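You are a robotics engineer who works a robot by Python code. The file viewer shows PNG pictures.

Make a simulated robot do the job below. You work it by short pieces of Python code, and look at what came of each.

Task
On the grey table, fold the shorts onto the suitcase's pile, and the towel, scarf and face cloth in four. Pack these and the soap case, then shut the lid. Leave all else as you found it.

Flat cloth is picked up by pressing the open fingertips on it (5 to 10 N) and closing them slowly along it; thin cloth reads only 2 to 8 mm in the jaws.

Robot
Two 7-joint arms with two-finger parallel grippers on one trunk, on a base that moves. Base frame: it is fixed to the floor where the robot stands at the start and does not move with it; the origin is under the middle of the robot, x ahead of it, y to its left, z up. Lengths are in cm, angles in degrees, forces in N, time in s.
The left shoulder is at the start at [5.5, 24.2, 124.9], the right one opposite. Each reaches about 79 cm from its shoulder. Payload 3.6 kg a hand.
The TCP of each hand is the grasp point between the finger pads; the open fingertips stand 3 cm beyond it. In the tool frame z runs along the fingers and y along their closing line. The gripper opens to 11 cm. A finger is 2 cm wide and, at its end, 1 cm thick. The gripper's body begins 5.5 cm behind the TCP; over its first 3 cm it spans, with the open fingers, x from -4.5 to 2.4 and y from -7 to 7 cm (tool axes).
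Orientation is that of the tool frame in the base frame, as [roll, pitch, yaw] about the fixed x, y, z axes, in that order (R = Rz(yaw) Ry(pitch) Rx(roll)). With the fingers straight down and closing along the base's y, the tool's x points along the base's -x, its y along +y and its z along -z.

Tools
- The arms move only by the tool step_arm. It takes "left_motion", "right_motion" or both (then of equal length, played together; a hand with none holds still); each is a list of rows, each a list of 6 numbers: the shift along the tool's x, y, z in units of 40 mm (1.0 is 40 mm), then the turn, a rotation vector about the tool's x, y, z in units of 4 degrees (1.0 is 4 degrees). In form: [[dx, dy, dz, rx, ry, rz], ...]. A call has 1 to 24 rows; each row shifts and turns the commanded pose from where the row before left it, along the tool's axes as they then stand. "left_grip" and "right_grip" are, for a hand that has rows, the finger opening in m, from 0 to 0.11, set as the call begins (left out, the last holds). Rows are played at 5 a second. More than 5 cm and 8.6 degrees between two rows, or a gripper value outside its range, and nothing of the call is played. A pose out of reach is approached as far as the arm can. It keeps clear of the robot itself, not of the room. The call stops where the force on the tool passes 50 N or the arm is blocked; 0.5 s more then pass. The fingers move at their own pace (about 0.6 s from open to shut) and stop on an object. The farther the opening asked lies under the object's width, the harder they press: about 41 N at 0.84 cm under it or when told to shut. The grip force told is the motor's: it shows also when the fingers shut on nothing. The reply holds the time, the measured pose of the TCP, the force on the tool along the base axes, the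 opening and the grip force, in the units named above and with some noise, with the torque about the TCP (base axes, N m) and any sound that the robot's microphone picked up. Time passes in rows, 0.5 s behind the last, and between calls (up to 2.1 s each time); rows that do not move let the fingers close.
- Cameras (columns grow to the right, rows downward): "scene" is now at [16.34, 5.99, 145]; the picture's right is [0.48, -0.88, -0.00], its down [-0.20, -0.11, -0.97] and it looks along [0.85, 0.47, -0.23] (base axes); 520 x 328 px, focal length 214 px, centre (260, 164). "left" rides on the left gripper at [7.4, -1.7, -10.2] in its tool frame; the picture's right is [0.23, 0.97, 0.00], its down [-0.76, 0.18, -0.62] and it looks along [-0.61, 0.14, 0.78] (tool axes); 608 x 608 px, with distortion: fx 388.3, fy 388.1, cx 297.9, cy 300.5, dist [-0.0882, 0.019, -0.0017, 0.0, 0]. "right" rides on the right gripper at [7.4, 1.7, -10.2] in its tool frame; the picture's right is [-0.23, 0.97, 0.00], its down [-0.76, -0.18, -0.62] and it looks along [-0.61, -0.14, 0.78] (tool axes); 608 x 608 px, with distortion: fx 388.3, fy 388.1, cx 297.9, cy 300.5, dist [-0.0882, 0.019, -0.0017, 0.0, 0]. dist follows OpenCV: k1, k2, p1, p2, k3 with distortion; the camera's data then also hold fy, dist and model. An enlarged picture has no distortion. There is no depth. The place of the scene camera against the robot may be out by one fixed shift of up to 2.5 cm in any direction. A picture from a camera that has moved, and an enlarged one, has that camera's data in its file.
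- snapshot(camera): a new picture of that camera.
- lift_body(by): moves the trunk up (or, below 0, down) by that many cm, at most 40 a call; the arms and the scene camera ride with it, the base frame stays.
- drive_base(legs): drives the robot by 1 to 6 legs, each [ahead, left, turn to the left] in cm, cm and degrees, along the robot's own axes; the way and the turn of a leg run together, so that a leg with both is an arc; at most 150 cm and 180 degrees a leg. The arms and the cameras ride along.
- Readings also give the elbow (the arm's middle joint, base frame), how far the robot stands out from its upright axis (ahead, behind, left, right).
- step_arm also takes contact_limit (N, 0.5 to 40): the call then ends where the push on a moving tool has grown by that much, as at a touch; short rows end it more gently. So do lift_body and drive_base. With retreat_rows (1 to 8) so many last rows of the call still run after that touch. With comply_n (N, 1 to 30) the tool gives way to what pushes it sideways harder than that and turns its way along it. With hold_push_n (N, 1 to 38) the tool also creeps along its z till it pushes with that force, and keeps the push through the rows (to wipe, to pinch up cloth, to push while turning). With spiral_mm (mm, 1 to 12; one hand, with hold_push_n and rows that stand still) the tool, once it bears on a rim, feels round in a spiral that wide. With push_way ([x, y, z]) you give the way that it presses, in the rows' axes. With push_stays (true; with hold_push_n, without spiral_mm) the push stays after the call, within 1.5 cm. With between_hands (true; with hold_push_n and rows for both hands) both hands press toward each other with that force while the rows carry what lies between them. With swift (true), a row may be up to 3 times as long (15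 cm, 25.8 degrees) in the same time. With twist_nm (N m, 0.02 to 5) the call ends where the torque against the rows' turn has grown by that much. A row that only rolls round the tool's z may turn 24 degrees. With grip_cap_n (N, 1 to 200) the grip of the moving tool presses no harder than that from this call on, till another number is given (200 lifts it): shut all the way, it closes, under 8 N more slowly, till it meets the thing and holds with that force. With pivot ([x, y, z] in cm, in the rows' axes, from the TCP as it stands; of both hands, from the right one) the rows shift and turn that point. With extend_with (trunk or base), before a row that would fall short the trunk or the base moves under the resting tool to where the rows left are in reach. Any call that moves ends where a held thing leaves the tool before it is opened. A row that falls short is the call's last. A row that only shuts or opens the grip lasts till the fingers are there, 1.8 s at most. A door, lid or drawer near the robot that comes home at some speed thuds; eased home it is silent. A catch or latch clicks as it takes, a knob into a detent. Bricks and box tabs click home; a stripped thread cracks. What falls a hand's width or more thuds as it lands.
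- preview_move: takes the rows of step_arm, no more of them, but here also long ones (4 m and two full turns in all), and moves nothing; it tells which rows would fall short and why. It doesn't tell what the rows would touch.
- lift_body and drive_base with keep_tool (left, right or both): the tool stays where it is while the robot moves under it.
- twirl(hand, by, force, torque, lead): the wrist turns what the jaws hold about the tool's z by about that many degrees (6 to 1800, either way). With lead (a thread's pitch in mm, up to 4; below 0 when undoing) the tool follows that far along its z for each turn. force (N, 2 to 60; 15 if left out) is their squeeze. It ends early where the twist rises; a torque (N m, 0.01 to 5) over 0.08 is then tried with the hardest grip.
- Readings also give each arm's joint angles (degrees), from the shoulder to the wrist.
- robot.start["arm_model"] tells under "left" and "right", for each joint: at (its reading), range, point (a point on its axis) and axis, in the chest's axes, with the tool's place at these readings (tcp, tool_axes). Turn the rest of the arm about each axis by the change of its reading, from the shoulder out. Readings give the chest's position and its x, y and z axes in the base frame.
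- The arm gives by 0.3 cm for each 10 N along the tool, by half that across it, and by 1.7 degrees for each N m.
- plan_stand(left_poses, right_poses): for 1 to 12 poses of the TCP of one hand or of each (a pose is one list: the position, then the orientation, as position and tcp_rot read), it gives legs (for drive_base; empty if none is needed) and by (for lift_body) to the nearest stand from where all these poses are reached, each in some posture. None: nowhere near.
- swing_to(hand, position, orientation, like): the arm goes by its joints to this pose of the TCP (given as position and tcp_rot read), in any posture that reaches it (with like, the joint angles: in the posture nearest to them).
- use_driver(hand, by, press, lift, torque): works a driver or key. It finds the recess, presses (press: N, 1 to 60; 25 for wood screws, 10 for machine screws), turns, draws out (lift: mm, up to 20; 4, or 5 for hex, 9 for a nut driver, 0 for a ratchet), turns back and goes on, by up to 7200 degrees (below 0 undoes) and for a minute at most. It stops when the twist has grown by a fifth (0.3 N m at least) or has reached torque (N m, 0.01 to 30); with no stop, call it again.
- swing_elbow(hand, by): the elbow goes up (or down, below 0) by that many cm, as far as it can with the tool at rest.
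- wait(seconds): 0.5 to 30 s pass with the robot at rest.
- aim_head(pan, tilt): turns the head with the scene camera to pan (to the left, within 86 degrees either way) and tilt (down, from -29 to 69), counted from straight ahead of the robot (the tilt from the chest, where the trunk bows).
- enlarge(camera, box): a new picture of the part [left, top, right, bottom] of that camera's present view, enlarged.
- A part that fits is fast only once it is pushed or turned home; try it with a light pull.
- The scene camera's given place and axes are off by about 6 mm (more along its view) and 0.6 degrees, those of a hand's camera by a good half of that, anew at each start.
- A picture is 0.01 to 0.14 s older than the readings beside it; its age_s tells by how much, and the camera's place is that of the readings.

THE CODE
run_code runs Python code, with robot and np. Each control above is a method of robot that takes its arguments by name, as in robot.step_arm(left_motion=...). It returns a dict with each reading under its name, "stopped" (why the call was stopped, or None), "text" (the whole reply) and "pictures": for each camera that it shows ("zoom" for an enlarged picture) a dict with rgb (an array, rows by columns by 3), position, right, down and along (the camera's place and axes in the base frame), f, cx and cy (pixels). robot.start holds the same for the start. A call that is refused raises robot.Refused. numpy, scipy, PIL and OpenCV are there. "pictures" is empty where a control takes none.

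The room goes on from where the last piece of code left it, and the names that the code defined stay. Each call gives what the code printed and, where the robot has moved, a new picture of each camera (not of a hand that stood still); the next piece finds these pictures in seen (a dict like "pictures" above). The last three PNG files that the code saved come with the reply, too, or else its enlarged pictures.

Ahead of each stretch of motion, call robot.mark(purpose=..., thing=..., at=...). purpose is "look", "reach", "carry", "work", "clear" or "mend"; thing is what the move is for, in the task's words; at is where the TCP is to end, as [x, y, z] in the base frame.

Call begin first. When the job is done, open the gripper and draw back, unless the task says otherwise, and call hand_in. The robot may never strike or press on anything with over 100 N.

Request:
begin()

```text
The code runs in /workdir/runs/start0.
time_s: 0.0
left_position: [43.01, 37.75, 100.97]
left_tcp_rot: [179.9, -0.1, -179.4]
left_ft_force: [0.0, 0.0, 0.0]
left_wrist_torque: [0.0, 0.0, 0.0]
left_gripper_width: 11.02
left_grip_force: 0.0
left_joint angles: [57.0, 66.7, -51.2, 107.6, 117.7, -119.5, 76.4]
left_elbow: [17.91, 51.89, 117.31]
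right_position: [41.26, -1.51, 102.05]
right_tcp_rot: [180.0, 0.0, 179.6]
right_ft_force: [0.0, 0.0, 0.0]
right_wrist_torque: [0.0, 0.0, 0.0]
right_gripper_width: 11.02
right_grip_force: 0.1
right_joint angles: [87.5, 16.0, -87.7, 101.6, -134.0, 111.8, -130.7]
right_elbow: [36.0, -29.99, 120.72]
trunk travel left (down, up): [-36.4, 39.9]
robot x, y, heading: [-0.16, -0.22, 0.2]
stands out: [48.0, 27.0, 59.0, 35.0]
chest position: [3.53, 0.02, 125.04]
chest axes: [[0.9953, 0.0, -0.0967], [0.0, 1.0, -0.0002], [0.0967, 0.0002, 0.9953]]
head pan, tilt: [28.9, 13.5]
at 0 s; pictures: scene, right, left
```

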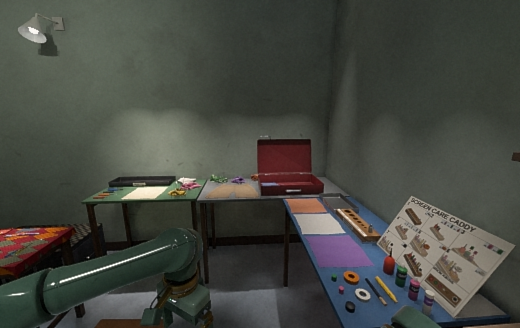

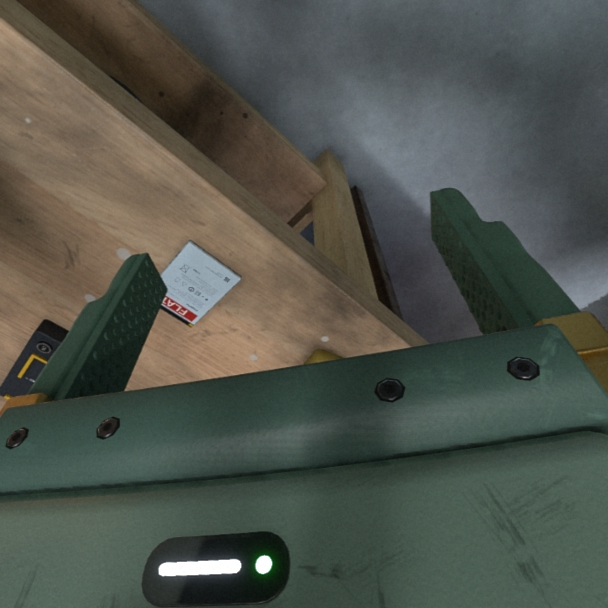

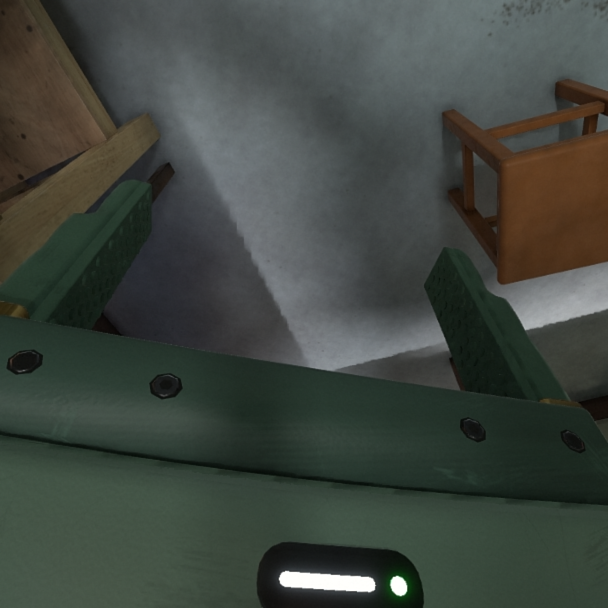

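```python
import json
print(robot.start.keys())
for k,v in robot.start.items():
    if k not in('pictures','text'): print(k,v)
s=robot.start['pictures']['scene']
print({k:v for k,v in s.items() if k!='rgb'})
from PIL import Image
r=robot.enlarge(camera='scene',box=[190,120,350,220])
print({k:v for k,v in r['pictures']['zoom'].items() if k!='rgb'}, r['pictures']['zoom']['rgb'].shape)
r=robot.enlarge(camera='scene',box=[0,150,260,328])
r=robot.enlarge(camera='scene',box=[260,150,520,328])
```

```text
dict_keys(['stopped', 'text', 'time_s', 'left_position', 'left_tcp_rot', 'left_ft_force', 'left_wrist_torque', 'left_gripper_width', 'left_grip_force', 'left_joint angles', 'left_elbow', 'right_position', 'right_tcp_rot', 'right_ft_force', 'right_wrist_torque', 'right_gripper_width', 'right_grip_force', 'right_joint angles', 'right_elbow', 'trunk travel left (down, up)', 'robot x, y, heading', 'stands out', 'chest position', 'chest axes', 'head pan, tilt', 'pictures', 'arm_model'])
stopped None
time_s 0.0
left_position [43.01, 37.75, 100.97]
left_tcp_rot [179.9, -0.1, -179.4]
left_ft_force [0.0, 0.0, 0.0]
left_wrist_torque [0.0, 0.0, 0.0]
left_gripper_width 11.02
left_grip_force 0.0
left_joint angles [57.0, 66.7, -51.2, 107.6, 117.7, -119.5, 76.4]
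left_elbow [17.91, 51.89, 117.31]
right_position [41.26, -1.51, 102.05]
right_tcp_rot [180.0, 0.0, 179.6]
right_ft_force [0.0, 0.0, 0.0]
right_wrist_torque [0.0, 0.0, 0.0]
right_gripper_width 11.02
right_grip_force 0.1
right_joint angles [87.5, 16.0, -87.7, 101.6, -134.0, 111.8, -130.7]
right_elbow [36.0, -29.99, 120.72]
trunk travel left (down, up) [-36.4, 39.9]
robot x, y, heading [-0.16, -0.22, 0.2]
stands out [48.0, 27.0, 59.0, 35.0]
chest position [3.53, 0.02, 125.04]
chest axes [[0.9953, 0.0, -0.0967], [0.0, 1.0, -0.0002], [0.0967, 0.0002, 0.9953]]
head pan, tilt [28.9, 13.5]
arm_model {'left': {'at': [57.01, 66.66, -51.23, 107.6, 117.69, -119.45, 76.38], 'range': [[-66.0, 170.0], [-23.0, 147.0], [-147.0, 147.0], [2.0, 144.0], [-164.0, 164.0], [-164.0, 164.0], [-172.0, 172.0]], 'point': [[1.94, 17.35, 0.02], [1.94, 24.15, 0.03], [5.05, 32.74, -1.99], [15.05, 51.9, -6.3], [24.15, 48.91, -4.98], [39.75, 37.7, -1.17], [40.28, 37.71, -6.65]], 'axis': [[0.0, -1.0, -0.0002], [0.5441, -0.0001, 0.839], [-0.3323, -0.9182, 0.2154], [0.0581, -0.2479, -0.9671], [-0.7968, 0.5721, -0.1945], [-0.8831, -0.2137, 0.4177], [-0.0952, -0.0013, 0.9955]], 'slides': [False, False, False, False, False, False, False], 'tcp': [41.56, 37.73, -20.09], 'tool_axes': [[-0.9954, -0.0108, -0.0952], [-0.0108, 0.9999, 0.0003], [0.0952, 0.0013, -0.9955]]}, 'right': {'at': [87.47, 16.03, -87.75, 101.58, -134.04, 111.76, -130.71], 'range': [[-66.0, 170.0], [-23.0, 147.0], [-147.0, 147.0], [2.0, 144.0], [-164.0, 164.0], [-164.0, 164.0], [-172.0, 172.0]], 'point': [[1.94, -17.39, 0.02], [1.94, -24.19, 0.02], [10.93, -26.78, -0.38], [32.7, -30.01, -1.21], [36.34, -21.05, -0.99], [37.88, -1.54, -0.3], [38.42, -1.54, -5.78]], 'axis': [[0.0, -1.0, -0.0002], [-0.0437, 0.0002, -0.999], [0.9602, -0.2761, -0.0421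], [0.0328, -0.0379, 0.9987], [0.0789, 0.9963, 0.0352], [-0.6005, 0.5695, -0.5614], [0.0971, -0.0004, -0.9953]], 'slides': [False, False, False, False, False, False, False], 'tcp': [39.73, -1.55, -19.21], 'tool_axes': [[-0.9952, 0.0074, -0.0971], [0.0074, 1.0, 0.0004], [0.0971, -0.0004, -0.9953]]}}
{'position': array([ 16.34,   5.99, 145.  ]), 'right': array([ 4.832e-01, -8.755e-01, -1.000e-04]), 'down': array([-0.2048, -0.1129, -0.9723]), 'along': array([ 0.8512,  0.4698, -0.2339]), 'f': 214.1, 'cx': 260.0, 'cy': 164.0, 'age_s': 0.031}
{'position': array([ 16.34,   5.99, 145.  ]), 'right': array([ 4.832e-01, -8.755e-01, -1.000e-04]), 'down': array([-0.2048, -0.1129, -0.9723]), 'along': array([ 0.8512,  0.4698, -0.2339]), 'f': 695.8, 'cx': 227.5, 'cy': 144.5, 'age_s': 0.031} (328, 520, 3)
at 0 s; pictures: 002_zoom.png, 003_zoom.png, 004_zoom.png
```

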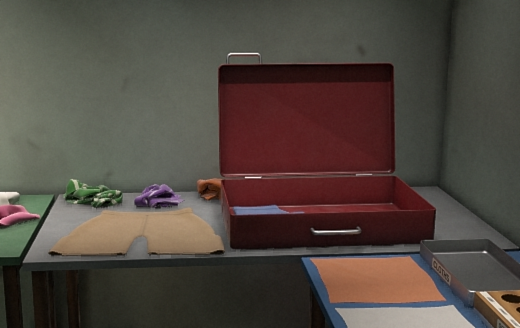

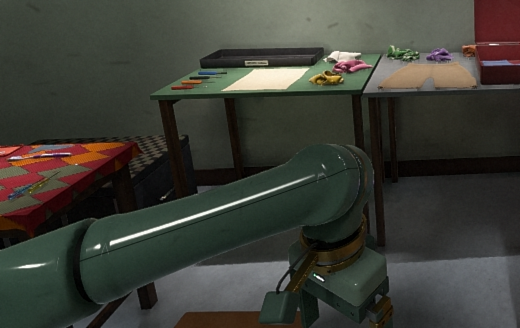

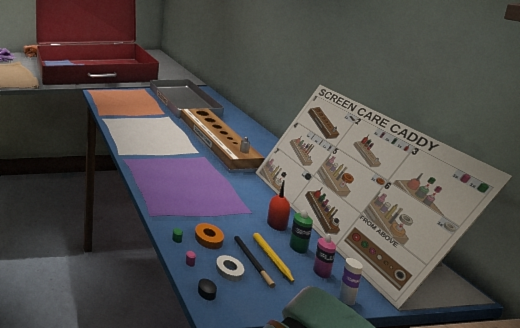

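```python
import cv2
from scipy.spatial.transform import Rotation as Rot
np.set_printoptions(precision=2,suppress=True,linewidth=160)
def ray(p,u,v):
    if 'dist' in p and p.get('dist') is not None:
        K=np.array([[p['f'],0,p['cx']],[0,p.get('fy',p['f']),p['cy']],[0,0,1.]])
        x,y=cv2.undistortPoints(np.array([[[u,v]]],float),K,np.array(p['dist'],float))[0,0]
    else:
        x=(u-p['cx'])/p['f']; y=(v-p['cy'])/p['f']
    return np.array(p['along'])+x*np.array(p['right'])+y*np.array(p['down'])
def hit(p,u,v,z):
    d=ray(p,u,v); o=np.array(p['position']); return o+d*(z-o[2])/d[2]
def proj(p,P):
    d=np.array(P,float)-np.array(p['position'])
    x=d@p['right']/(d@p['along']); y=d@p['down']/(d@p['along'])
    if 'dist' in p and p.get('dist') is not None:
        k1,k2,p1,p2,k3=p['dist']; r2=x*x+y*y; s=1+k1*r2+k2*r2*r2+k3*r2**3
        x,y=x*s+2*p1*x*y+p2*(r2+2*x*x), y*s+p1*(r2+2*y*y)+2*p2*x*y
    return np.array([p['cx']+p['f']*x,p['cy']+p.get('fy',p['f'])*y])
s0=robot.start['pictures']['scene']
for n,(u,v) in dict(greyleg=(206,281),blueleg=(286,285),greenleg=(100,268),wallbase=(240,246),redleg=(81,315)).items():
    print(n,hit(s0,u,v,0))
for z in (70,75,80):
    print(z,[hit(s0,u,v,z) for u,v in [(197,201),(207,180),(326,177),(284,200),(345,328)]])
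r=robot.enlarge(camera='scene',box=[195,160,282,215]);z1=r['pictures']['zoom']
r=robot.enlarge(camera='scene',box=[245,130,345,210]);z2=r['pictures']['zoom']
r=robot.enlarge(camera='scene',box=[60,200,340,328]);z3=r['pictures']['zoom']
print(robot.start['pictures']['left'].keys())
```

```text
greyleg [133.33 125.16   0.  ]
blueleg [163.32  61.46   0.  ]
greenleg [ 96.55 225.55   0.  ]
wallbase [190.36 127.57   0.  ]
redleg [ 64.08 182.93   0.  ]
70 [array([142.05, 138.1 ,  70.  ]), array([191.59, 171.9 ,  70.  ]), array([269.2 ,  55.41,  70.  ]), array([180.71,  72.55,  70.  ]), array([84.25,  8.73, 70.  ])]
75 [array([133.67, 129.29,  75.  ]), array([179.91, 160.84,  75.  ]), array([252.34,  52.12,  75.  ]), array([169.75,  68.11,  75.  ]), array([79.72,  8.55, 75.  ])]
80 [array([125.29, 120.48,  80.  ]), array([168.22, 149.78,  80.  ]), array([235.48,  48.82,  80.  ]), array([158.79,  63.67,  80.  ]), array([75.19,  8.36, 80.  ])]
dict_keys(['position', 'right', 'down', 'along', 'f', 'cx', 'cy', 'fy', 'dist', 'model', 'age_s', 'rgb'])
at 0 s; pictures: 005_zoom.png, 006_zoom.png, 007_zoom.png
```

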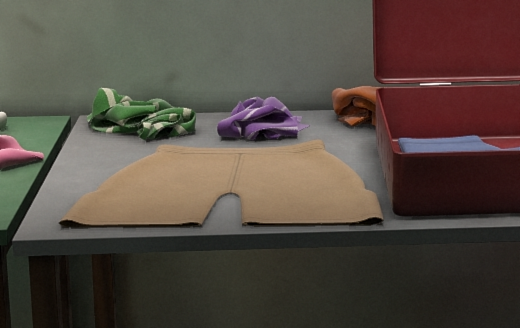

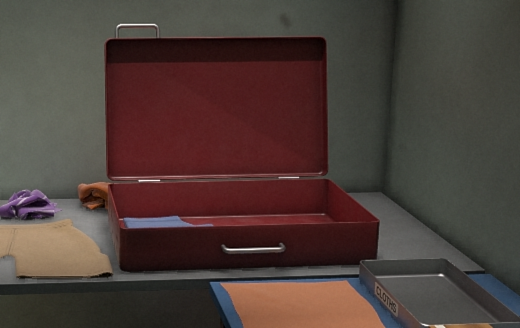

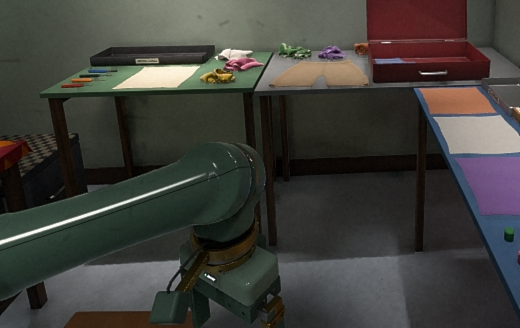

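```python
robot.mark(purpose="look",thing="way to the grey table",at=[43,37.7,101])
def save(p,name,scale=2):
    im=Image.fromarray(p['rgb']); im=im.resize((im.width*scale,im.height*scale),Image.LANCZOS); im.save(name)
r=robot.aim_head(pan=45,tilt=45); sA=robot.snapshot(camera='scene')['pictures']['scene']; save(sA,'a.png')
r=robot.aim_head(pan=-15,tilt=45); sB=robot.snapshot(camera='scene')['pictures']['scene']; save(sB,'b.png')
print(r['text'])
```

```text
time_s: 3.1
left_position: [43.01, 37.75, 100.97]
left_tcp_rot: [179.9, -0.1, -179.4]
left_ft_force: [0.0, 0.1, 0.0]
left_wrist_torque: [-0.02, 0.0, 0.0]
left_gripper_width: 11.02
left_grip_force: 0.0
left_joint angles: [57.0, 66.7, -51.2, 107.6, 117.7, -119.5, 76.4]
left_elbow: [17.91, 51.89, 117.31]
right_position: [41.26, -1.51, 102.05]
right_tcp_rot: [180.0, 0.0, 179.6]
right_ft_force: [0.2, 0.1, -0.1]
right_wrist_torque: [-0.01, 0.03, 0.0]
right_gripper_width: 11.02
right_grip_force: 0.1
right_joint angles: [87.5, 16.0, -87.7, 101.6, -134.0, 111.8, -130.7]
right_elbow: [36.0, -29.99, 120.72]
trunk travel left (down, up): [-36.4, 39.9]
robot x, y, heading: [-0.16, -0.22, 0.2]
stands out: [48.0, 27.0, 59.0, 35.0]
chest position: [3.53, 0.02, 125.04]
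chest axes: [[0.9953, 0.0, -0.0967], [0.0, 1.0, -0.0002], [0.0967, 0.0002, 0.9953]]
head pan, tilt: [-15.0, 45.0]
at 3 s; pictures: scene, a.png, b.png
```

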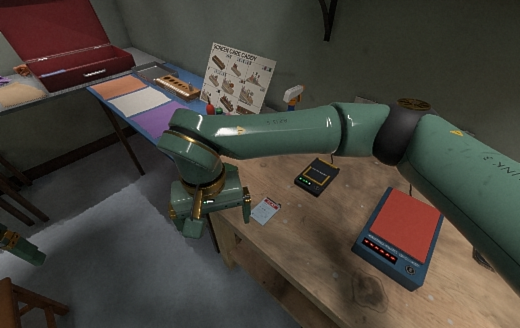

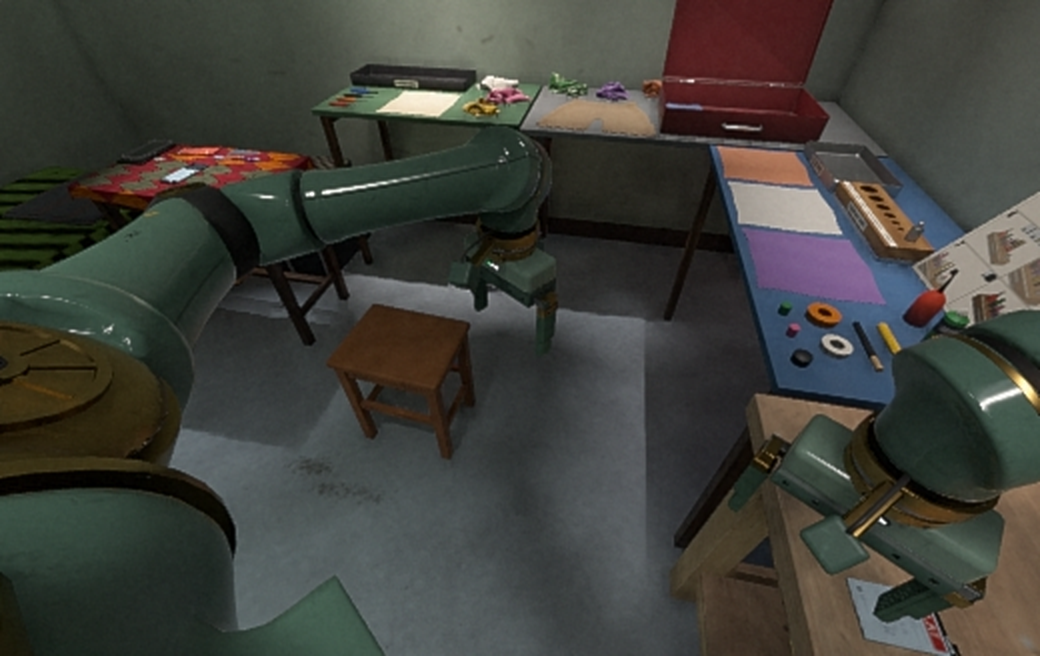

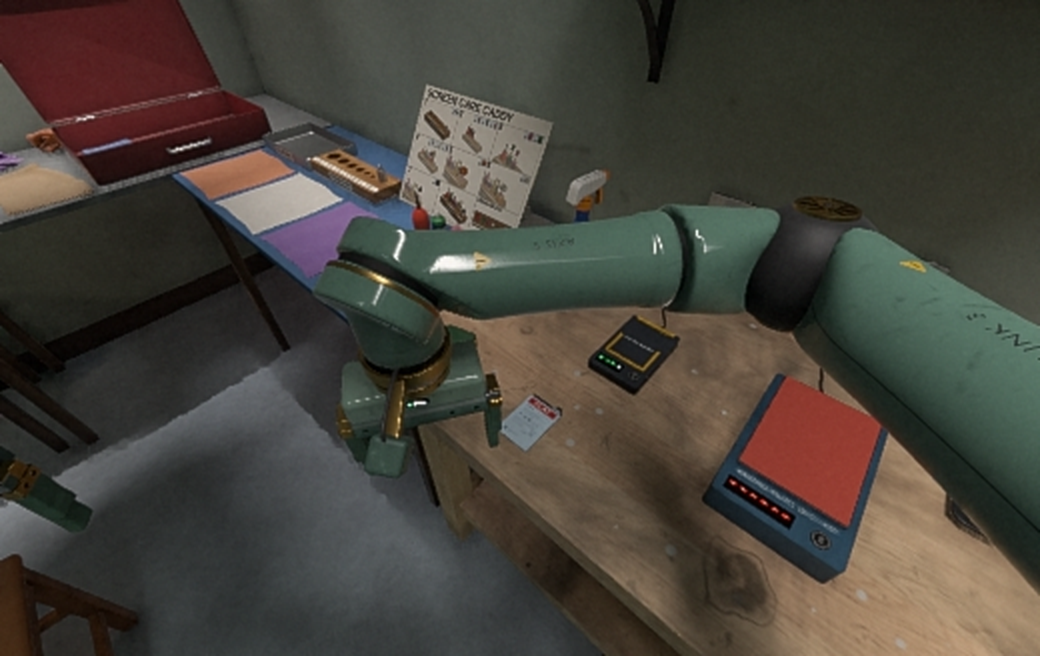

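```python
A=lambda u,v,z:hit(sA,u/2,v/2,z)[:2]
B=lambda u,v,z:hit(sB,u/2,v/2,z)[:2]
print('stool legs',[A(*q,0) for q in [(370,436),(446,456),(470,404)]])
for z in (40,44,48):print('stool top',z,[A(*q,z) for q in [(328,362),(432,392),(470,323),(374,304)]])
print('blue legs',A(668,319,0),A(680,545,0),B(286,349,0),B(437,504,0))
print('bench leg',A(678,592,0),B(462,537,0))
print('red legs',A(309,343,0),A(345,298,0))
print('grey leg',B(95,441,0),B(63,449,0))
print('wall',A(560,232,0),A(725,250,0),B(60,360,0),B(265,268,0))
for z in (72,75,78):
  print(z,'grey front',A(521,127,z),A(660,138,z),A(887,152,z),'back',A(543,86,z),A(835,102,z))
  print(z,'blue',A(712,146,z),A(776,390,z),A(886,158,z))
  print(z,'green',A(312,110,z),A(518,125,z))
def topview(p,z,x0,x1,y0,y1,res=4,R=np.eye(2),O=np.zeros(2)):
    # image up = +x', left = +y'
    xs=np.arange(x1,x0,-1/res); ys=np.arange(y1,y0,-1/res)
    X,Y=np.meshgrid(xs,ys,indexing='ij')
    W=np.stack([X,Y],-1)@R.T+O
    d=np.concatenate([W,np.full(X.shape+(1,),z)],-1)-np.array(p['position'])
    w=d@np.array(p['along']); w=np.where(w<1e-3,1e-3,w)
    x=d@np.array(p['right'])/w; y=d@np.array(p['down'])/w
    if p.get('dist') is not None:
        k1,k2,p1,p2,k3=p['dist']; r2=x*x+y*y; s=1+k1*r2+k2*r2*r2+k3*r2**3
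        x,y=x*s+2*p1*x*y+p2*(r2+2*x*x), y*s+p1*(r2+2*y*y)+2*p2*x*y
        x=np.where(r2>2.5,99,x)
    u=p['cx']+p['f']*x; v=p['cy']+p.get('fy',p['f'])*y
    return cv2.remap(p['rgb'],(u-0.5).astype(np.float32),(v-0.5).astype(np.float32),cv2.INTER_CUBIC)
Image.fromarray(topview(sA,75,-20,280,-60,260,3)).save('t.png')
```

```text
stool legs [array([ 32.38, 104.61]), array([47.11, 78.67]), array([67.35, 89.56])]
stool top 40 [array([ 31.14, 107.74]), array([46.64, 76.56]), array([72.36, 90.38]), array([ 55.  , 120.94])]
stool top 44 [array([ 30.4 , 103.67]), array([45.27, 73.75]), array([69.95, 87.01]), array([ 53.29, 116.34])]
stool top 48 [array([29.66, 99.6 ]), array([43.89, 70.94]), array([67.53, 83.64]), array([ 51.58, 111.73])]
blue legs [163.75  60.75] [79.2  5.1] [163.06  63.52] [78.25  8.42]
bench leg [67.64 -1.02] [66.08  2.27]
red legs [ 37.93 164.65] [ 64.37 180.99]
grey leg [133.07 125.15] [132.35 134.83]
wall [183.78 145.38] [235.28  68.07] [181.14 155.71] [227.8   80.98]
72 grey front [143.17 137.45] [173.83  90.49] [222.2   23.47] back [190.   168.54] [268.34  56.16]
72 blue [181.14  72.23] [82.73  7.81] [215.99  22.26]
72 green [ 91.3  217.86] [143.85 139.9 ]
75 grey front [137.3  131.59] [166.58  86.75] [212.77  22.74] back [182.02 161.28] [256.83  53.96]
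75 blue [173.56  69.31] [79.58  7.78] [206.84  21.59]
75 green [ 87.76 208.38] [137.95 133.93]
78 grey front [131.43 125.73] [159.33  83.  ] [203.34  22.02] back [174.04 154.02] [245.33  51.77]
78 blue [165.98  66.39] [76.43  7.76] [197.69  20.91]
78 green [ 84.23 198.9 ] [132.05 127.96]
at 3 s; pictures: t.png
```

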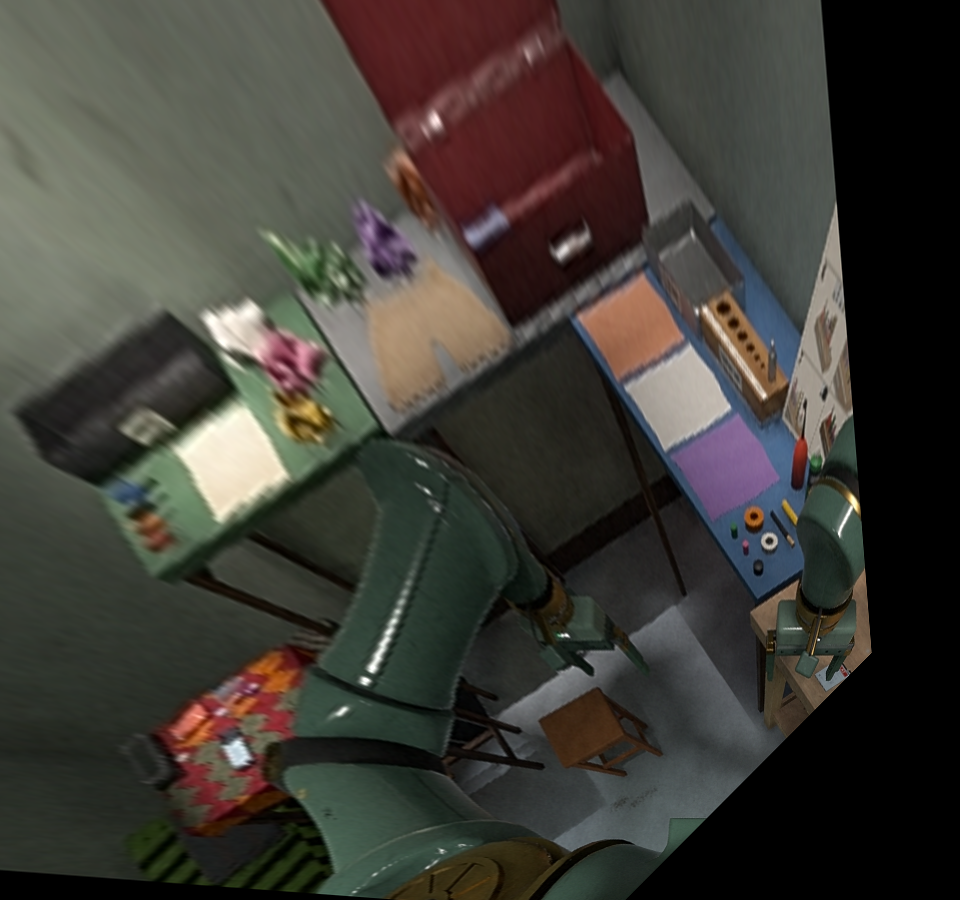

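```python
TH=np.radians(33.5)
RM=np.array([[np.cos(TH),-np.sin(TH),0],[np.sin(TH),np.cos(TH),0],[0,0,1]])  # room->base
def W(p): return RM@np.array(p,float)     # room -> base
def Q(p): return RM.T@np.array(p,float)   # base -> room
robot.mark(purpose="reach",thing="shorts on the grey table",at=list(W([183,-1.5,102])))
robot.aim_head(pan=0,tilt=42)
r=robot.drive_base(legs=[[0,0,33.3],[140,0,0]])
print(r['text']); print(Q(list(r['robot x, y, heading'][:2])+[0]))
```

```text
time_s: 22.9
left_position: [132.67, 136.49, 100.97]
left_tcp_rot: [-180.0, -0.2, -144.7]
left_ft_force: [0.1, -0.1, 0.2]
left_wrist_torque: [0.02, 0.01, 0.0]
left_gripper_width: 11.02
left_grip_force: 0.1
left_joint angles: [57.1, 66.6, -51.3, 107.5, 117.7, -119.5, 76.4]
left_elbow: [103.91, 133.83, 117.3]
right_position: [153.6, 103.22, 102.03]
right_tcp_rot: [180.0, -0.1, -145.7]
right_ft_force: [0.2, 0.2, 0.0]
right_wrist_torque: [-0.04, 0.03, -0.01]
right_gripper_width: 11.02
right_grip_force: 0.1
right_joint angles: [87.5, 16.0, -87.8, 101.5, -134.0, 111.7, -130.7]
right_elbow: [165.41, 76.82, 120.7]
trunk travel left (down, up): [-36.4, 39.9]
robot x, y, heading: [118.93, 81.16, 34.6]
stands out: [48.0, 32.0, 59.0, 35.0]
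chest position: [121.69, 82.98, 125.05]
chest axes: [[0.8181, 0.5668, -0.097], [-0.5695, 0.822, -0.0002], [0.0796, 0.0554, 0.9953]]
head pan, tilt: [-0.1, 42.1]
[143.97   2.04   0.  ]
at 23 s; pictures: scene, right, left
```

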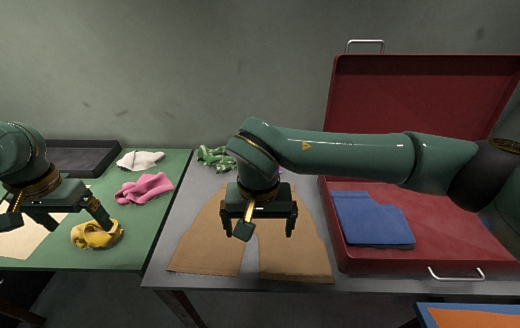

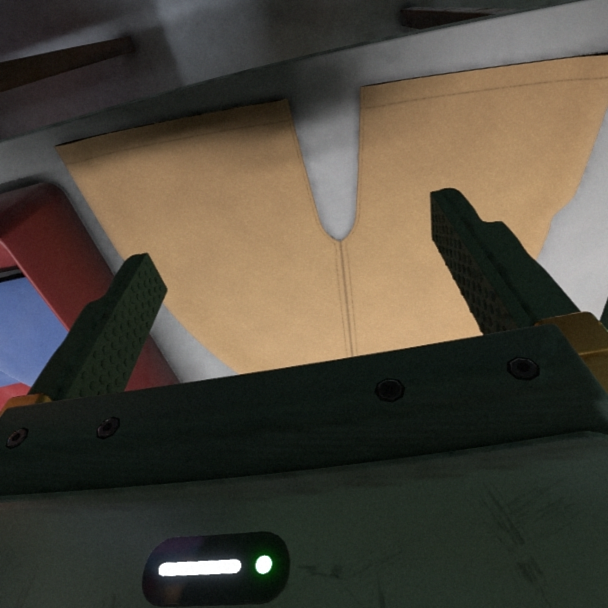

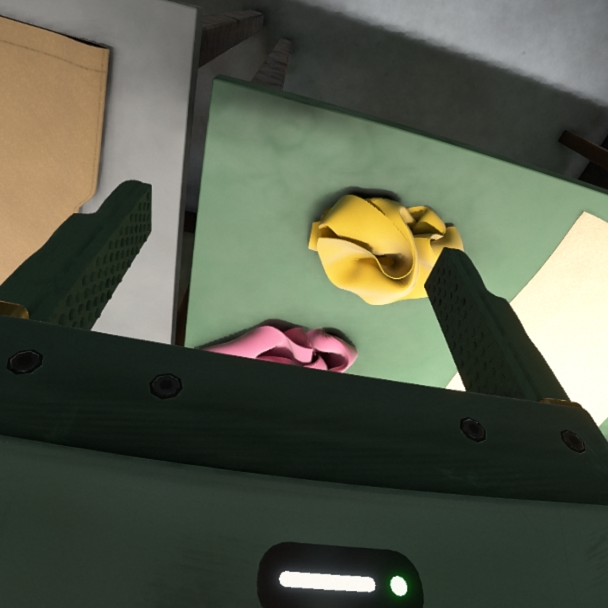

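```python
def tri(obs):
    A_=np.zeros((3,3));b=np.zeros(3)
    L=[]
    for p,u,v in obs:
        d=ray(p,u,v);d/=np.linalg.norm(d);o=np.array(p['position']);M=np.eye(3)-np.outer(d,d);A_+=M;b+=M@o;L.append((M,o))
    X=np.linalg.solve(A_,b)
    return X,[round(float(np.linalg.norm(M@(X-o))),2) for M,o in L]
P1=dict(seen)
za=robot.enlarge(camera='scene',box=[130,170,350,310])['pictures']['zoom']
zb=robot.enlarge(camera='scene',box=[310,160,520,300])['pictures']['zoom']
zc=robot.enlarge(camera='scene',box=[300,20,520,160])['pictures']['zoom']
save(za,'a.png');save(zb,'b.png');save(zc,'c.png')
print(Q(P1['scene']['position']))
```

```text
[159.94   2.29 139.14]
at 23 s; pictures: a.png, b.png, c.png
```

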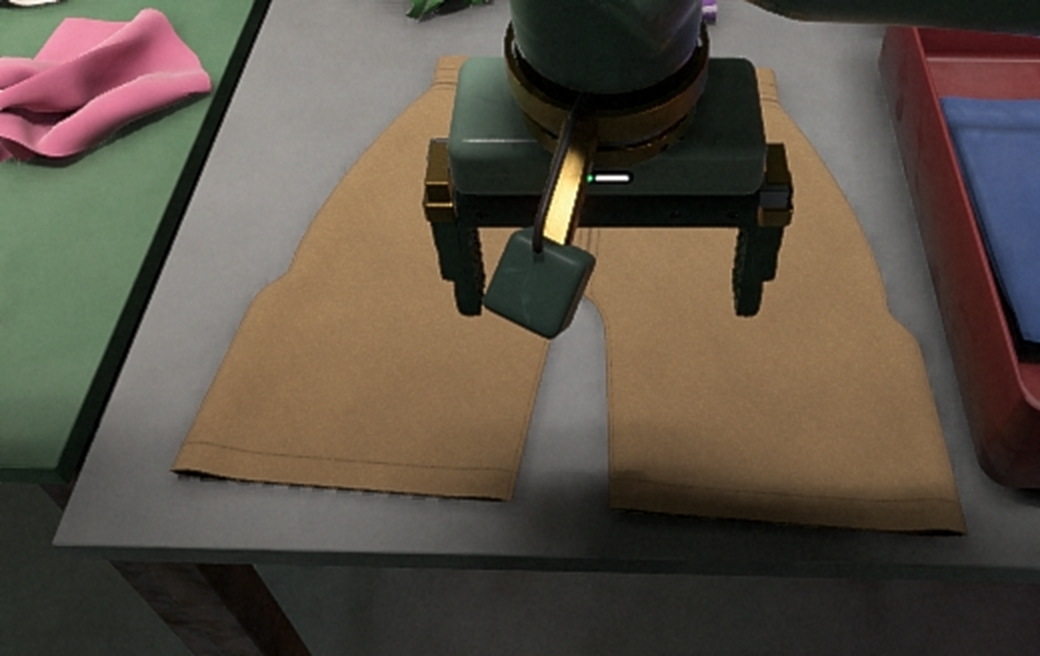

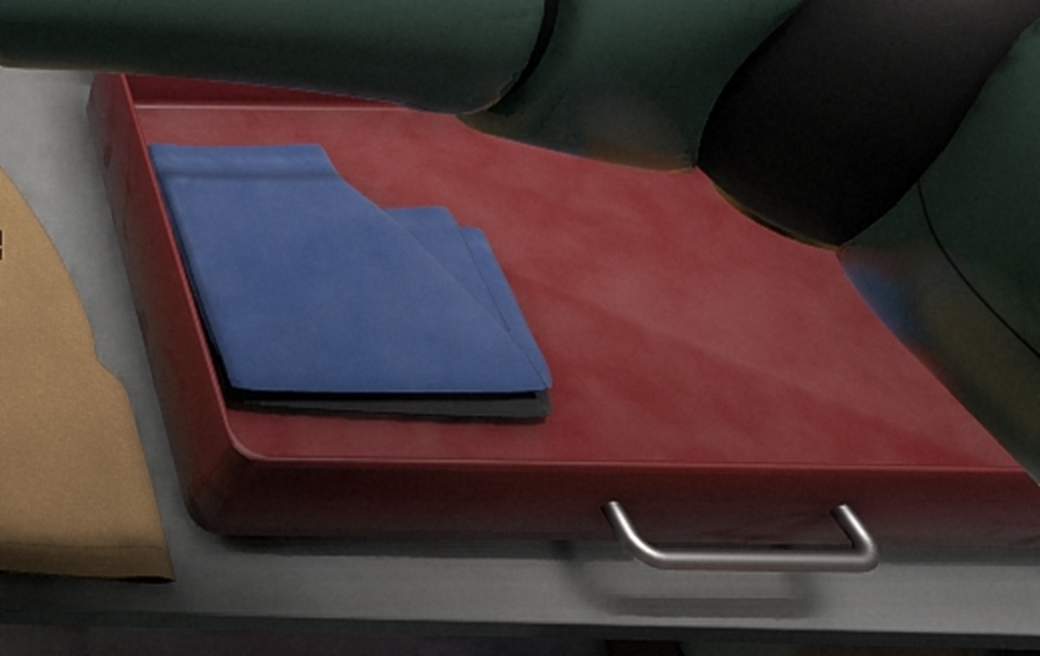

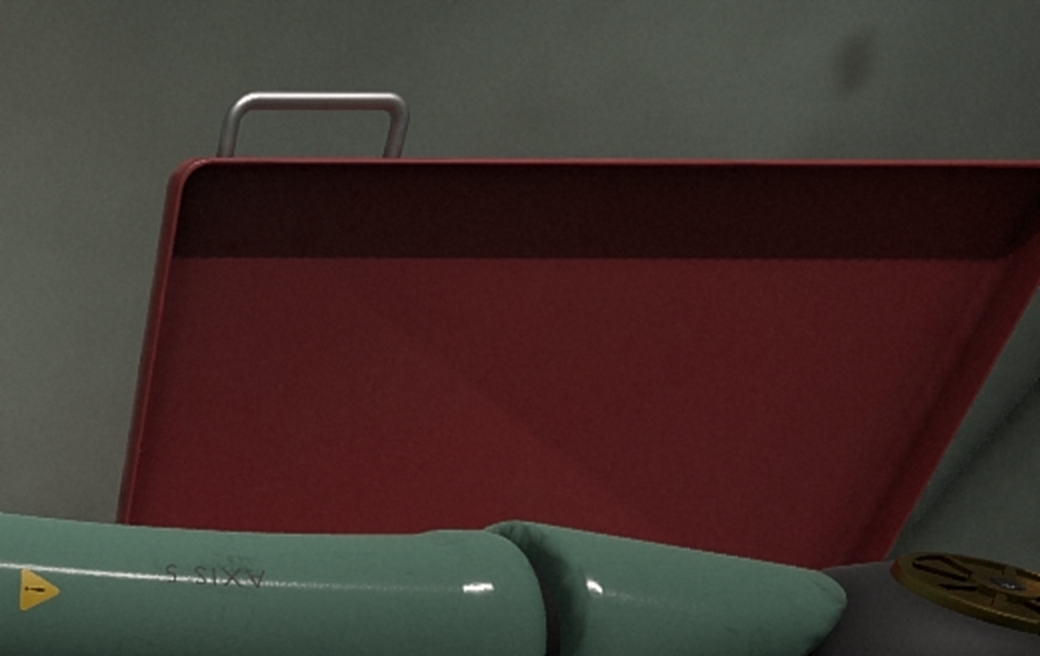

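```python
for nm,(u,v),(u2,v2) in [('Rout',(965,533),(55,146)),('Rin',(611,508),(288,99)),('Lin',(512,499),(361,87))]:
    X,e=tri([(za,u/2,v/2),(P1['right'],u2,v2)]);print(nm,Q(X),e)
X,e=tri([(za,172/2,471/2),(P1['left'],110,47)]);print('Lout',Q(X),e)
X,e=tri([(za,53/2,545/2),(P1['left'],197,8)]);print('table corner',Q(X),e)
def tv(p,z,a0,a1,l0,l1,res=12,grid=5,name=None):
    im=topview(p,z,a0,a1,l0,l1,res,RM[:2,:2]).copy()
    ov=im.copy()
    for a in np.arange(np.ceil(a0/grid)*grid,a1,grid):
        y=int(round((a1-a)*res));cv2.line(ov,(0,y),(im.shape[1],y),(255,255,0),1)
    for l in np.arange(np.ceil(l0/grid)*grid,l1,grid):
        x=int(round((l1-l)*res));cv2.line(ov,(x,0),(x,im.shape[0]),(255,255,0),1)
    im=cv2.addWeighted(im,0.8,ov,0.2,0)
    for a in np.arange(np.ceil(a0/grid)*grid,a1,grid):
        cv2.putText(im,'%d'%a,(2,int((a1-a)*res)+4),0,0.4,(0,255,255),1)
    for l in np.arange(np.ceil(l0/grid)*grid,l1,grid):
        cv2.putText(im,'%d'%l,(int((l1-l)*res)-8,12),0,0.4,(0,255,255),1)
    if name: Image.fromarray(im).save(name)
    return im
tv(P1['scene'],77.5,170,240,-70,40,10,name='t.png')
tv(zb,81,178,222,-60,-15,18,name='u.png');
```

```text
Rout [180.92 -16.6   81.68] [1.31, 1.31]
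Rin [183.99   1.77  73.54] [1.25, 1.25]
Lin [186.07   8.82  67.32] [0.85, 0.85]
Lout [183.21  27.23  81.  ] [0.93, 0.93]
table corner [179.66  32.58  80.01] [0.99, 0.99]
at 23 s; pictures: t.png, u.png
```

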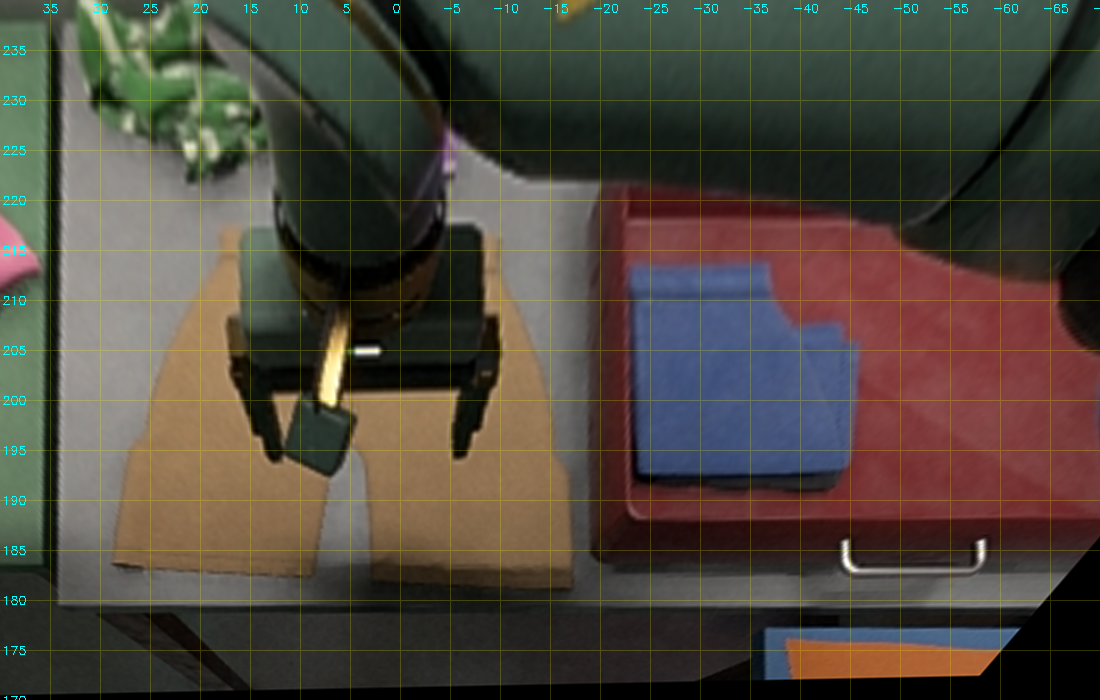

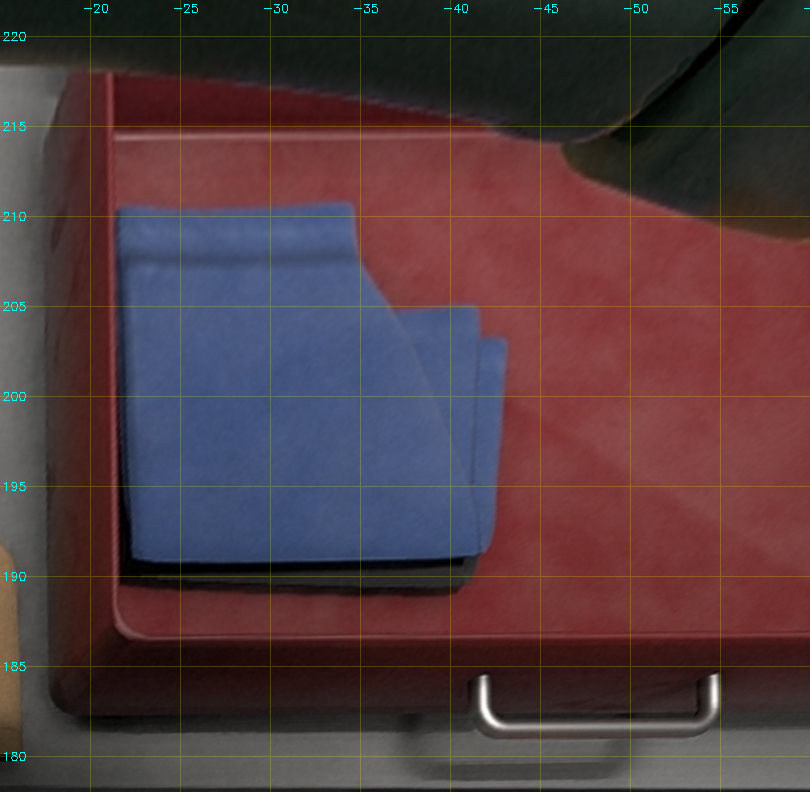

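```python
rd=robot.snapshot(camera='left'); print(rd.keys())
for z in (76,78,80):
    print(z,'R cam',[Q(hit(P1['right'],u,v,z))[:2] for u,v in [(55,146),(288,99),(361,87),(340,240),(552,218)]])
    print(z,'L cam',[Q(hit(P1['left'],u,v,z))[:2] for u,v in [(110,47),(197,8),(95,203)]])
    print(z,'scene',[Q(hit(za,u/2,v/2,z))[:2] for u,v in [(965,533),(611,508),(512,499),(172,471),(53,545),(290,272)]])
def Rof(rpy): return Rot.from_euler('xyz',rpy,degrees=True).as_matrix()
Rr=Rof(r['right_tcp_rot']);pr=np.array(r['right_position'])
for sy in (1,-1):
    for dx in (-1,1):
        print(proj(za,pr+Rr@np.array([dx,sy*6.0,3]))*2)
a=tv(P1['right'],78,175,215,-25,35,9);b=tv(P1['left'],78,175,215,-25,35,9);c=tv(za,78,175,215,-25,35,9)
Image.fromarray(np.vstack([np.hstack([a,b]),np.hstack([c,c*0])])).save('t.png')
```

```text
dict_keys(['stopped', 'text', 'taken', 'pictures'])
76 R cam [array([182.89, -21.38]), array([184.04,   0.77]), array([184.39,   7.  ]), array([198.67,   3.03]), array([200.6 ,  25.46])]
76 L cam [array([185.01,  24.98]), array([180.82,  31.4 ]), array([199.14,  23.39])]
76 scene [array([181.64, -17.65]), array([182.59,   2.9 ]), array([182.98,   8.78]), array([184.16,  29.5 ]), array([179.97,  34.93]), array([197.73,  25.86])]
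78 R cam [array([182.59, -20.03]), array([183.68,   0.89]), array([184.01,   6.78]), array([197.5 ,   3.03]), array([199.33,  24.22])]
78 L cam [array([184.65,  25.75]), array([180.71,  31.81]), array([197.98,  24.25])]
78 scene [array([180.96, -17.02]), array([181.88,   2.88]), array([182.25,   8.58]), array([183.4 ,  28.64]), array([179.33,  33.89]), array([196.53,  25.11])]
80 R cam [array([182.3 , -18.68]), array([183.33,   1.02]), array([183.64,   6.56]), array([196.34,   3.03]), array([198.06,  22.97])]
80 L cam [array([184.3 ,  26.53]), array([180.6 ,  32.22]), array([196.83,  25.11])]
80 scene [array([180.27, -16.39]), array([181.16,   2.86]), array([181.52,   8.37]), array([182.63,  27.78]), array([178.7 ,  32.86]), array([195.34,  24.37])]
[516.03 236.81]
[512.52 275.59]
[776.33 238.16]
[781.46 277.03]
at 23 s; pictures: t.png
```

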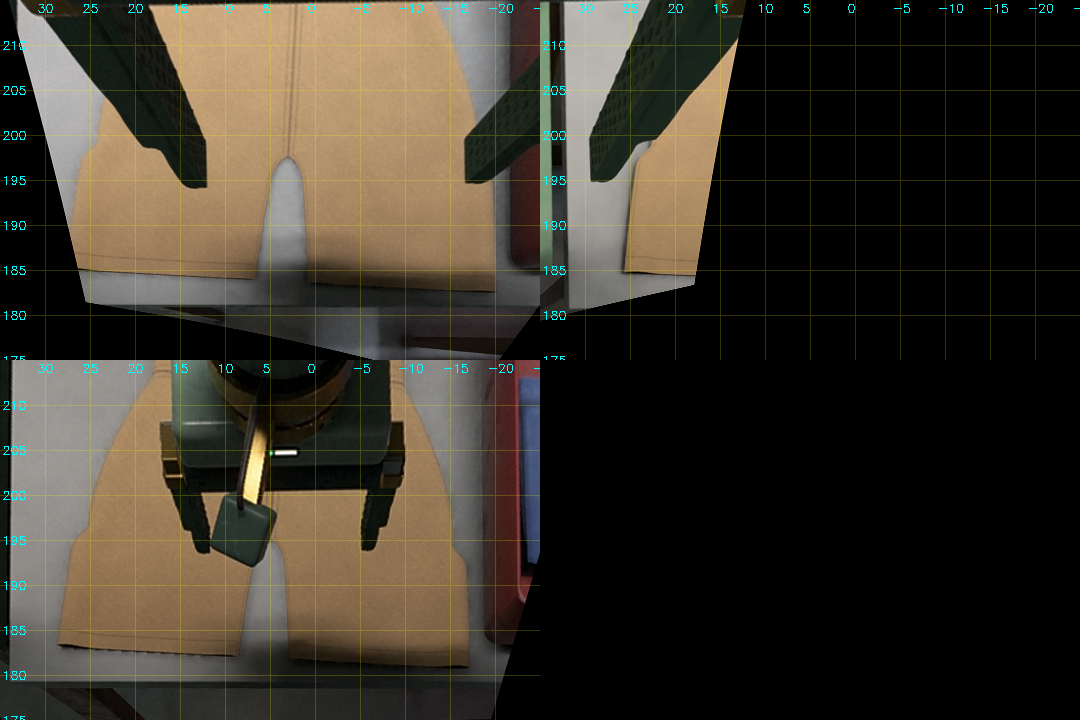

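```python
from scipy.optimize import least_squares
CAL=np.zeros(6)
def fix(p,c=None):
    c=CAL if c is None else c
    q=dict(p); Rc=np.array([p['right'],p['down'],p['along']]).T
    Rc2=Rc@Rot.from_rotvec(np.radians(c[3:])).as_matrix()
    q['right'],q['down'],q['along']=Rc2.T
    q['position']=np.array(p['position'])+W(c[:3]); return q
OBS=[]
for (u,v),(u2,v2) in [((965,533),(55,146)),((611,508),(288,99)),((512,499),(361,87))]:
    OBS.append((za,u/2,v/2,hit(P1['right'],u2,v2,78)))
OBS.append((za,86,235.5,hit(P1['left'],110,47,78)))
OBS.append((za,26.5,272.5,hit(P1['left'],197,8,77.6)))
OBS.append((za,470/2,316/2,pr+Rr@np.array([1,6,3])))
OBS.append((za,748/2,316/2,pr+Rr@np.array([1,-6,3])))
def res(c):
    o=[]
    for p,u,v,X in OBS:
        q=fix(p,c); o+=list((proj(q,X)-[u,v])/q['f']*np.linalg.norm(X-q['position'])/0.3)
    return np.r_[o,c[:3]/2.0,c[3:]/0.5]
f=least_squares(res,np.zeros(6));CAL=f.x;print(CAL,f.fun)
tv(fix(P1['scene']),78,170,240,-70,40,10,name='t.png');
```

```text
[ 1.66 -1.06  0.59 -0.23  0.76 -0.83] [ 1.86  0.58 -1.09 -0.74 -1.63 -0.73  2.19  0.87 -0.06  0.68 -0.41 -0.84 -1.1  -0.18  0.83 -0.53  0.3  -0.45  1.52 -1.66]
at 23 s; pictures: t.png
```

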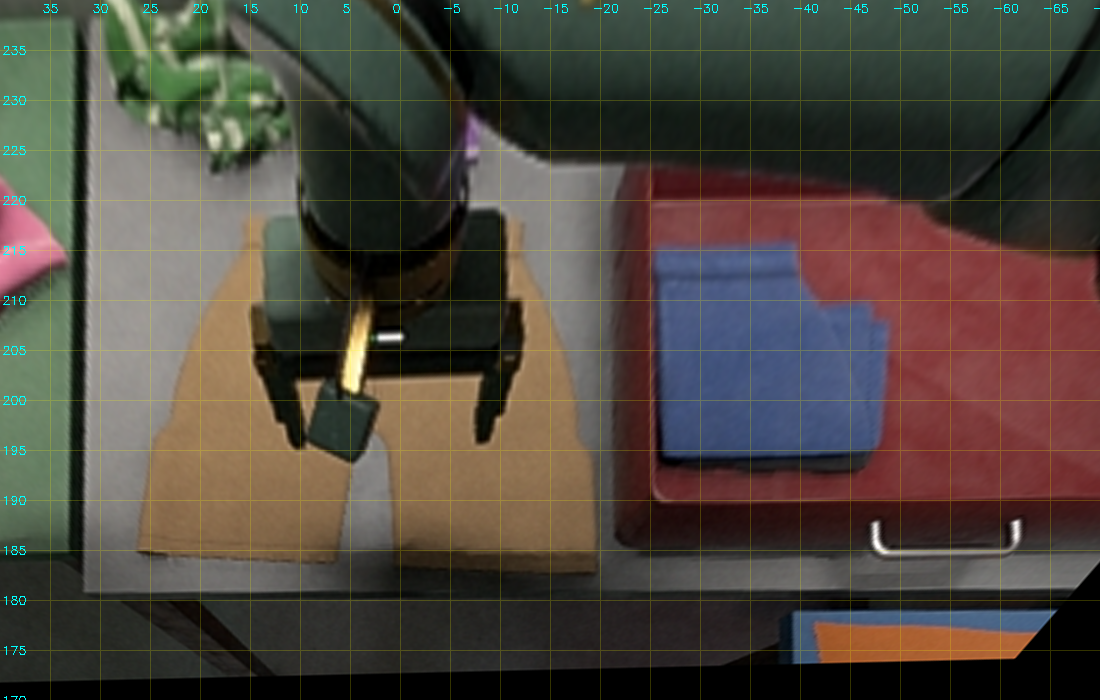

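```python
ST=dict(r)
R0=np.array([[-1,0,0],[0,1,0],[0,0,-1.]])
def ori(yaw=0,tilt=0,side=0):
    # room-frame tool orientation: fingers down, closing along l at yaw 0; tilt>0: fingertips point away (+a); side>0: fingertips point left (+l)
    return Rot.from_euler('x',side,degrees=True).as_matrix()@Rot.from_euler('y',-tilt,degrees=True).as_matrix()@Rot.from_euler('z',yaw,degrees=True).as_matrix()@R0
def pose6(p,R): return [float(x) for x in list(W(p))+list(Rot.from_matrix(RM@R).as_euler('xyz',degrees=True))]
for Lp,Rp in [([(187,22,81)],[(215,12,81),(215,-10,81)]),([(225,20,81)],[(225,-3,81)]),([(225,20,81),(187,22,81)],[(227,-20,81),(187,0,81),(200,-45,85)])]:
    q=robot.plan_stand(left_poses=[pose6(p,ori()) for p in Lp],right_poses=[pose6(p,ori()) for p in Rp]); print(q['text'] if q else q)
print(Q(list(r['robot x, y, heading'][:2])+[0]))
```

```text
legs: [[15.0, 0.0, 0.0], [0.0, 0.0, 15.0]]
by: -20.0
legs: [[22.5, 0.0, 0.0]]
by: -10.0
legs: None
by: None
[143.97   2.04   0.  ]
at 23 s; pictures: scene
```

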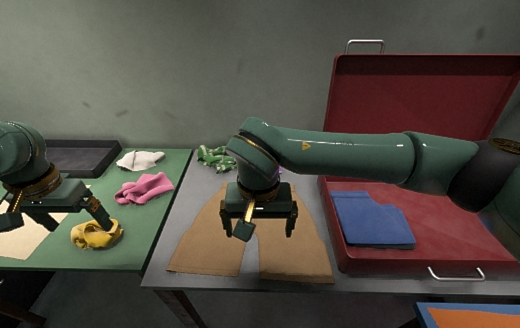

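```python
robot.mark(purpose="look",thing="room between the robot and the grey table",at=r['right_position'])
r=robot.aim_head(pan=0,tilt=69)
sD=robot.snapshot(camera='scene')['pictures']['scene'];save(sD,'a.png');print(Q(sD['position']))
```

```text
[155.97   2.21 135.04]
at 24 s; pictures: scene, a.png
```

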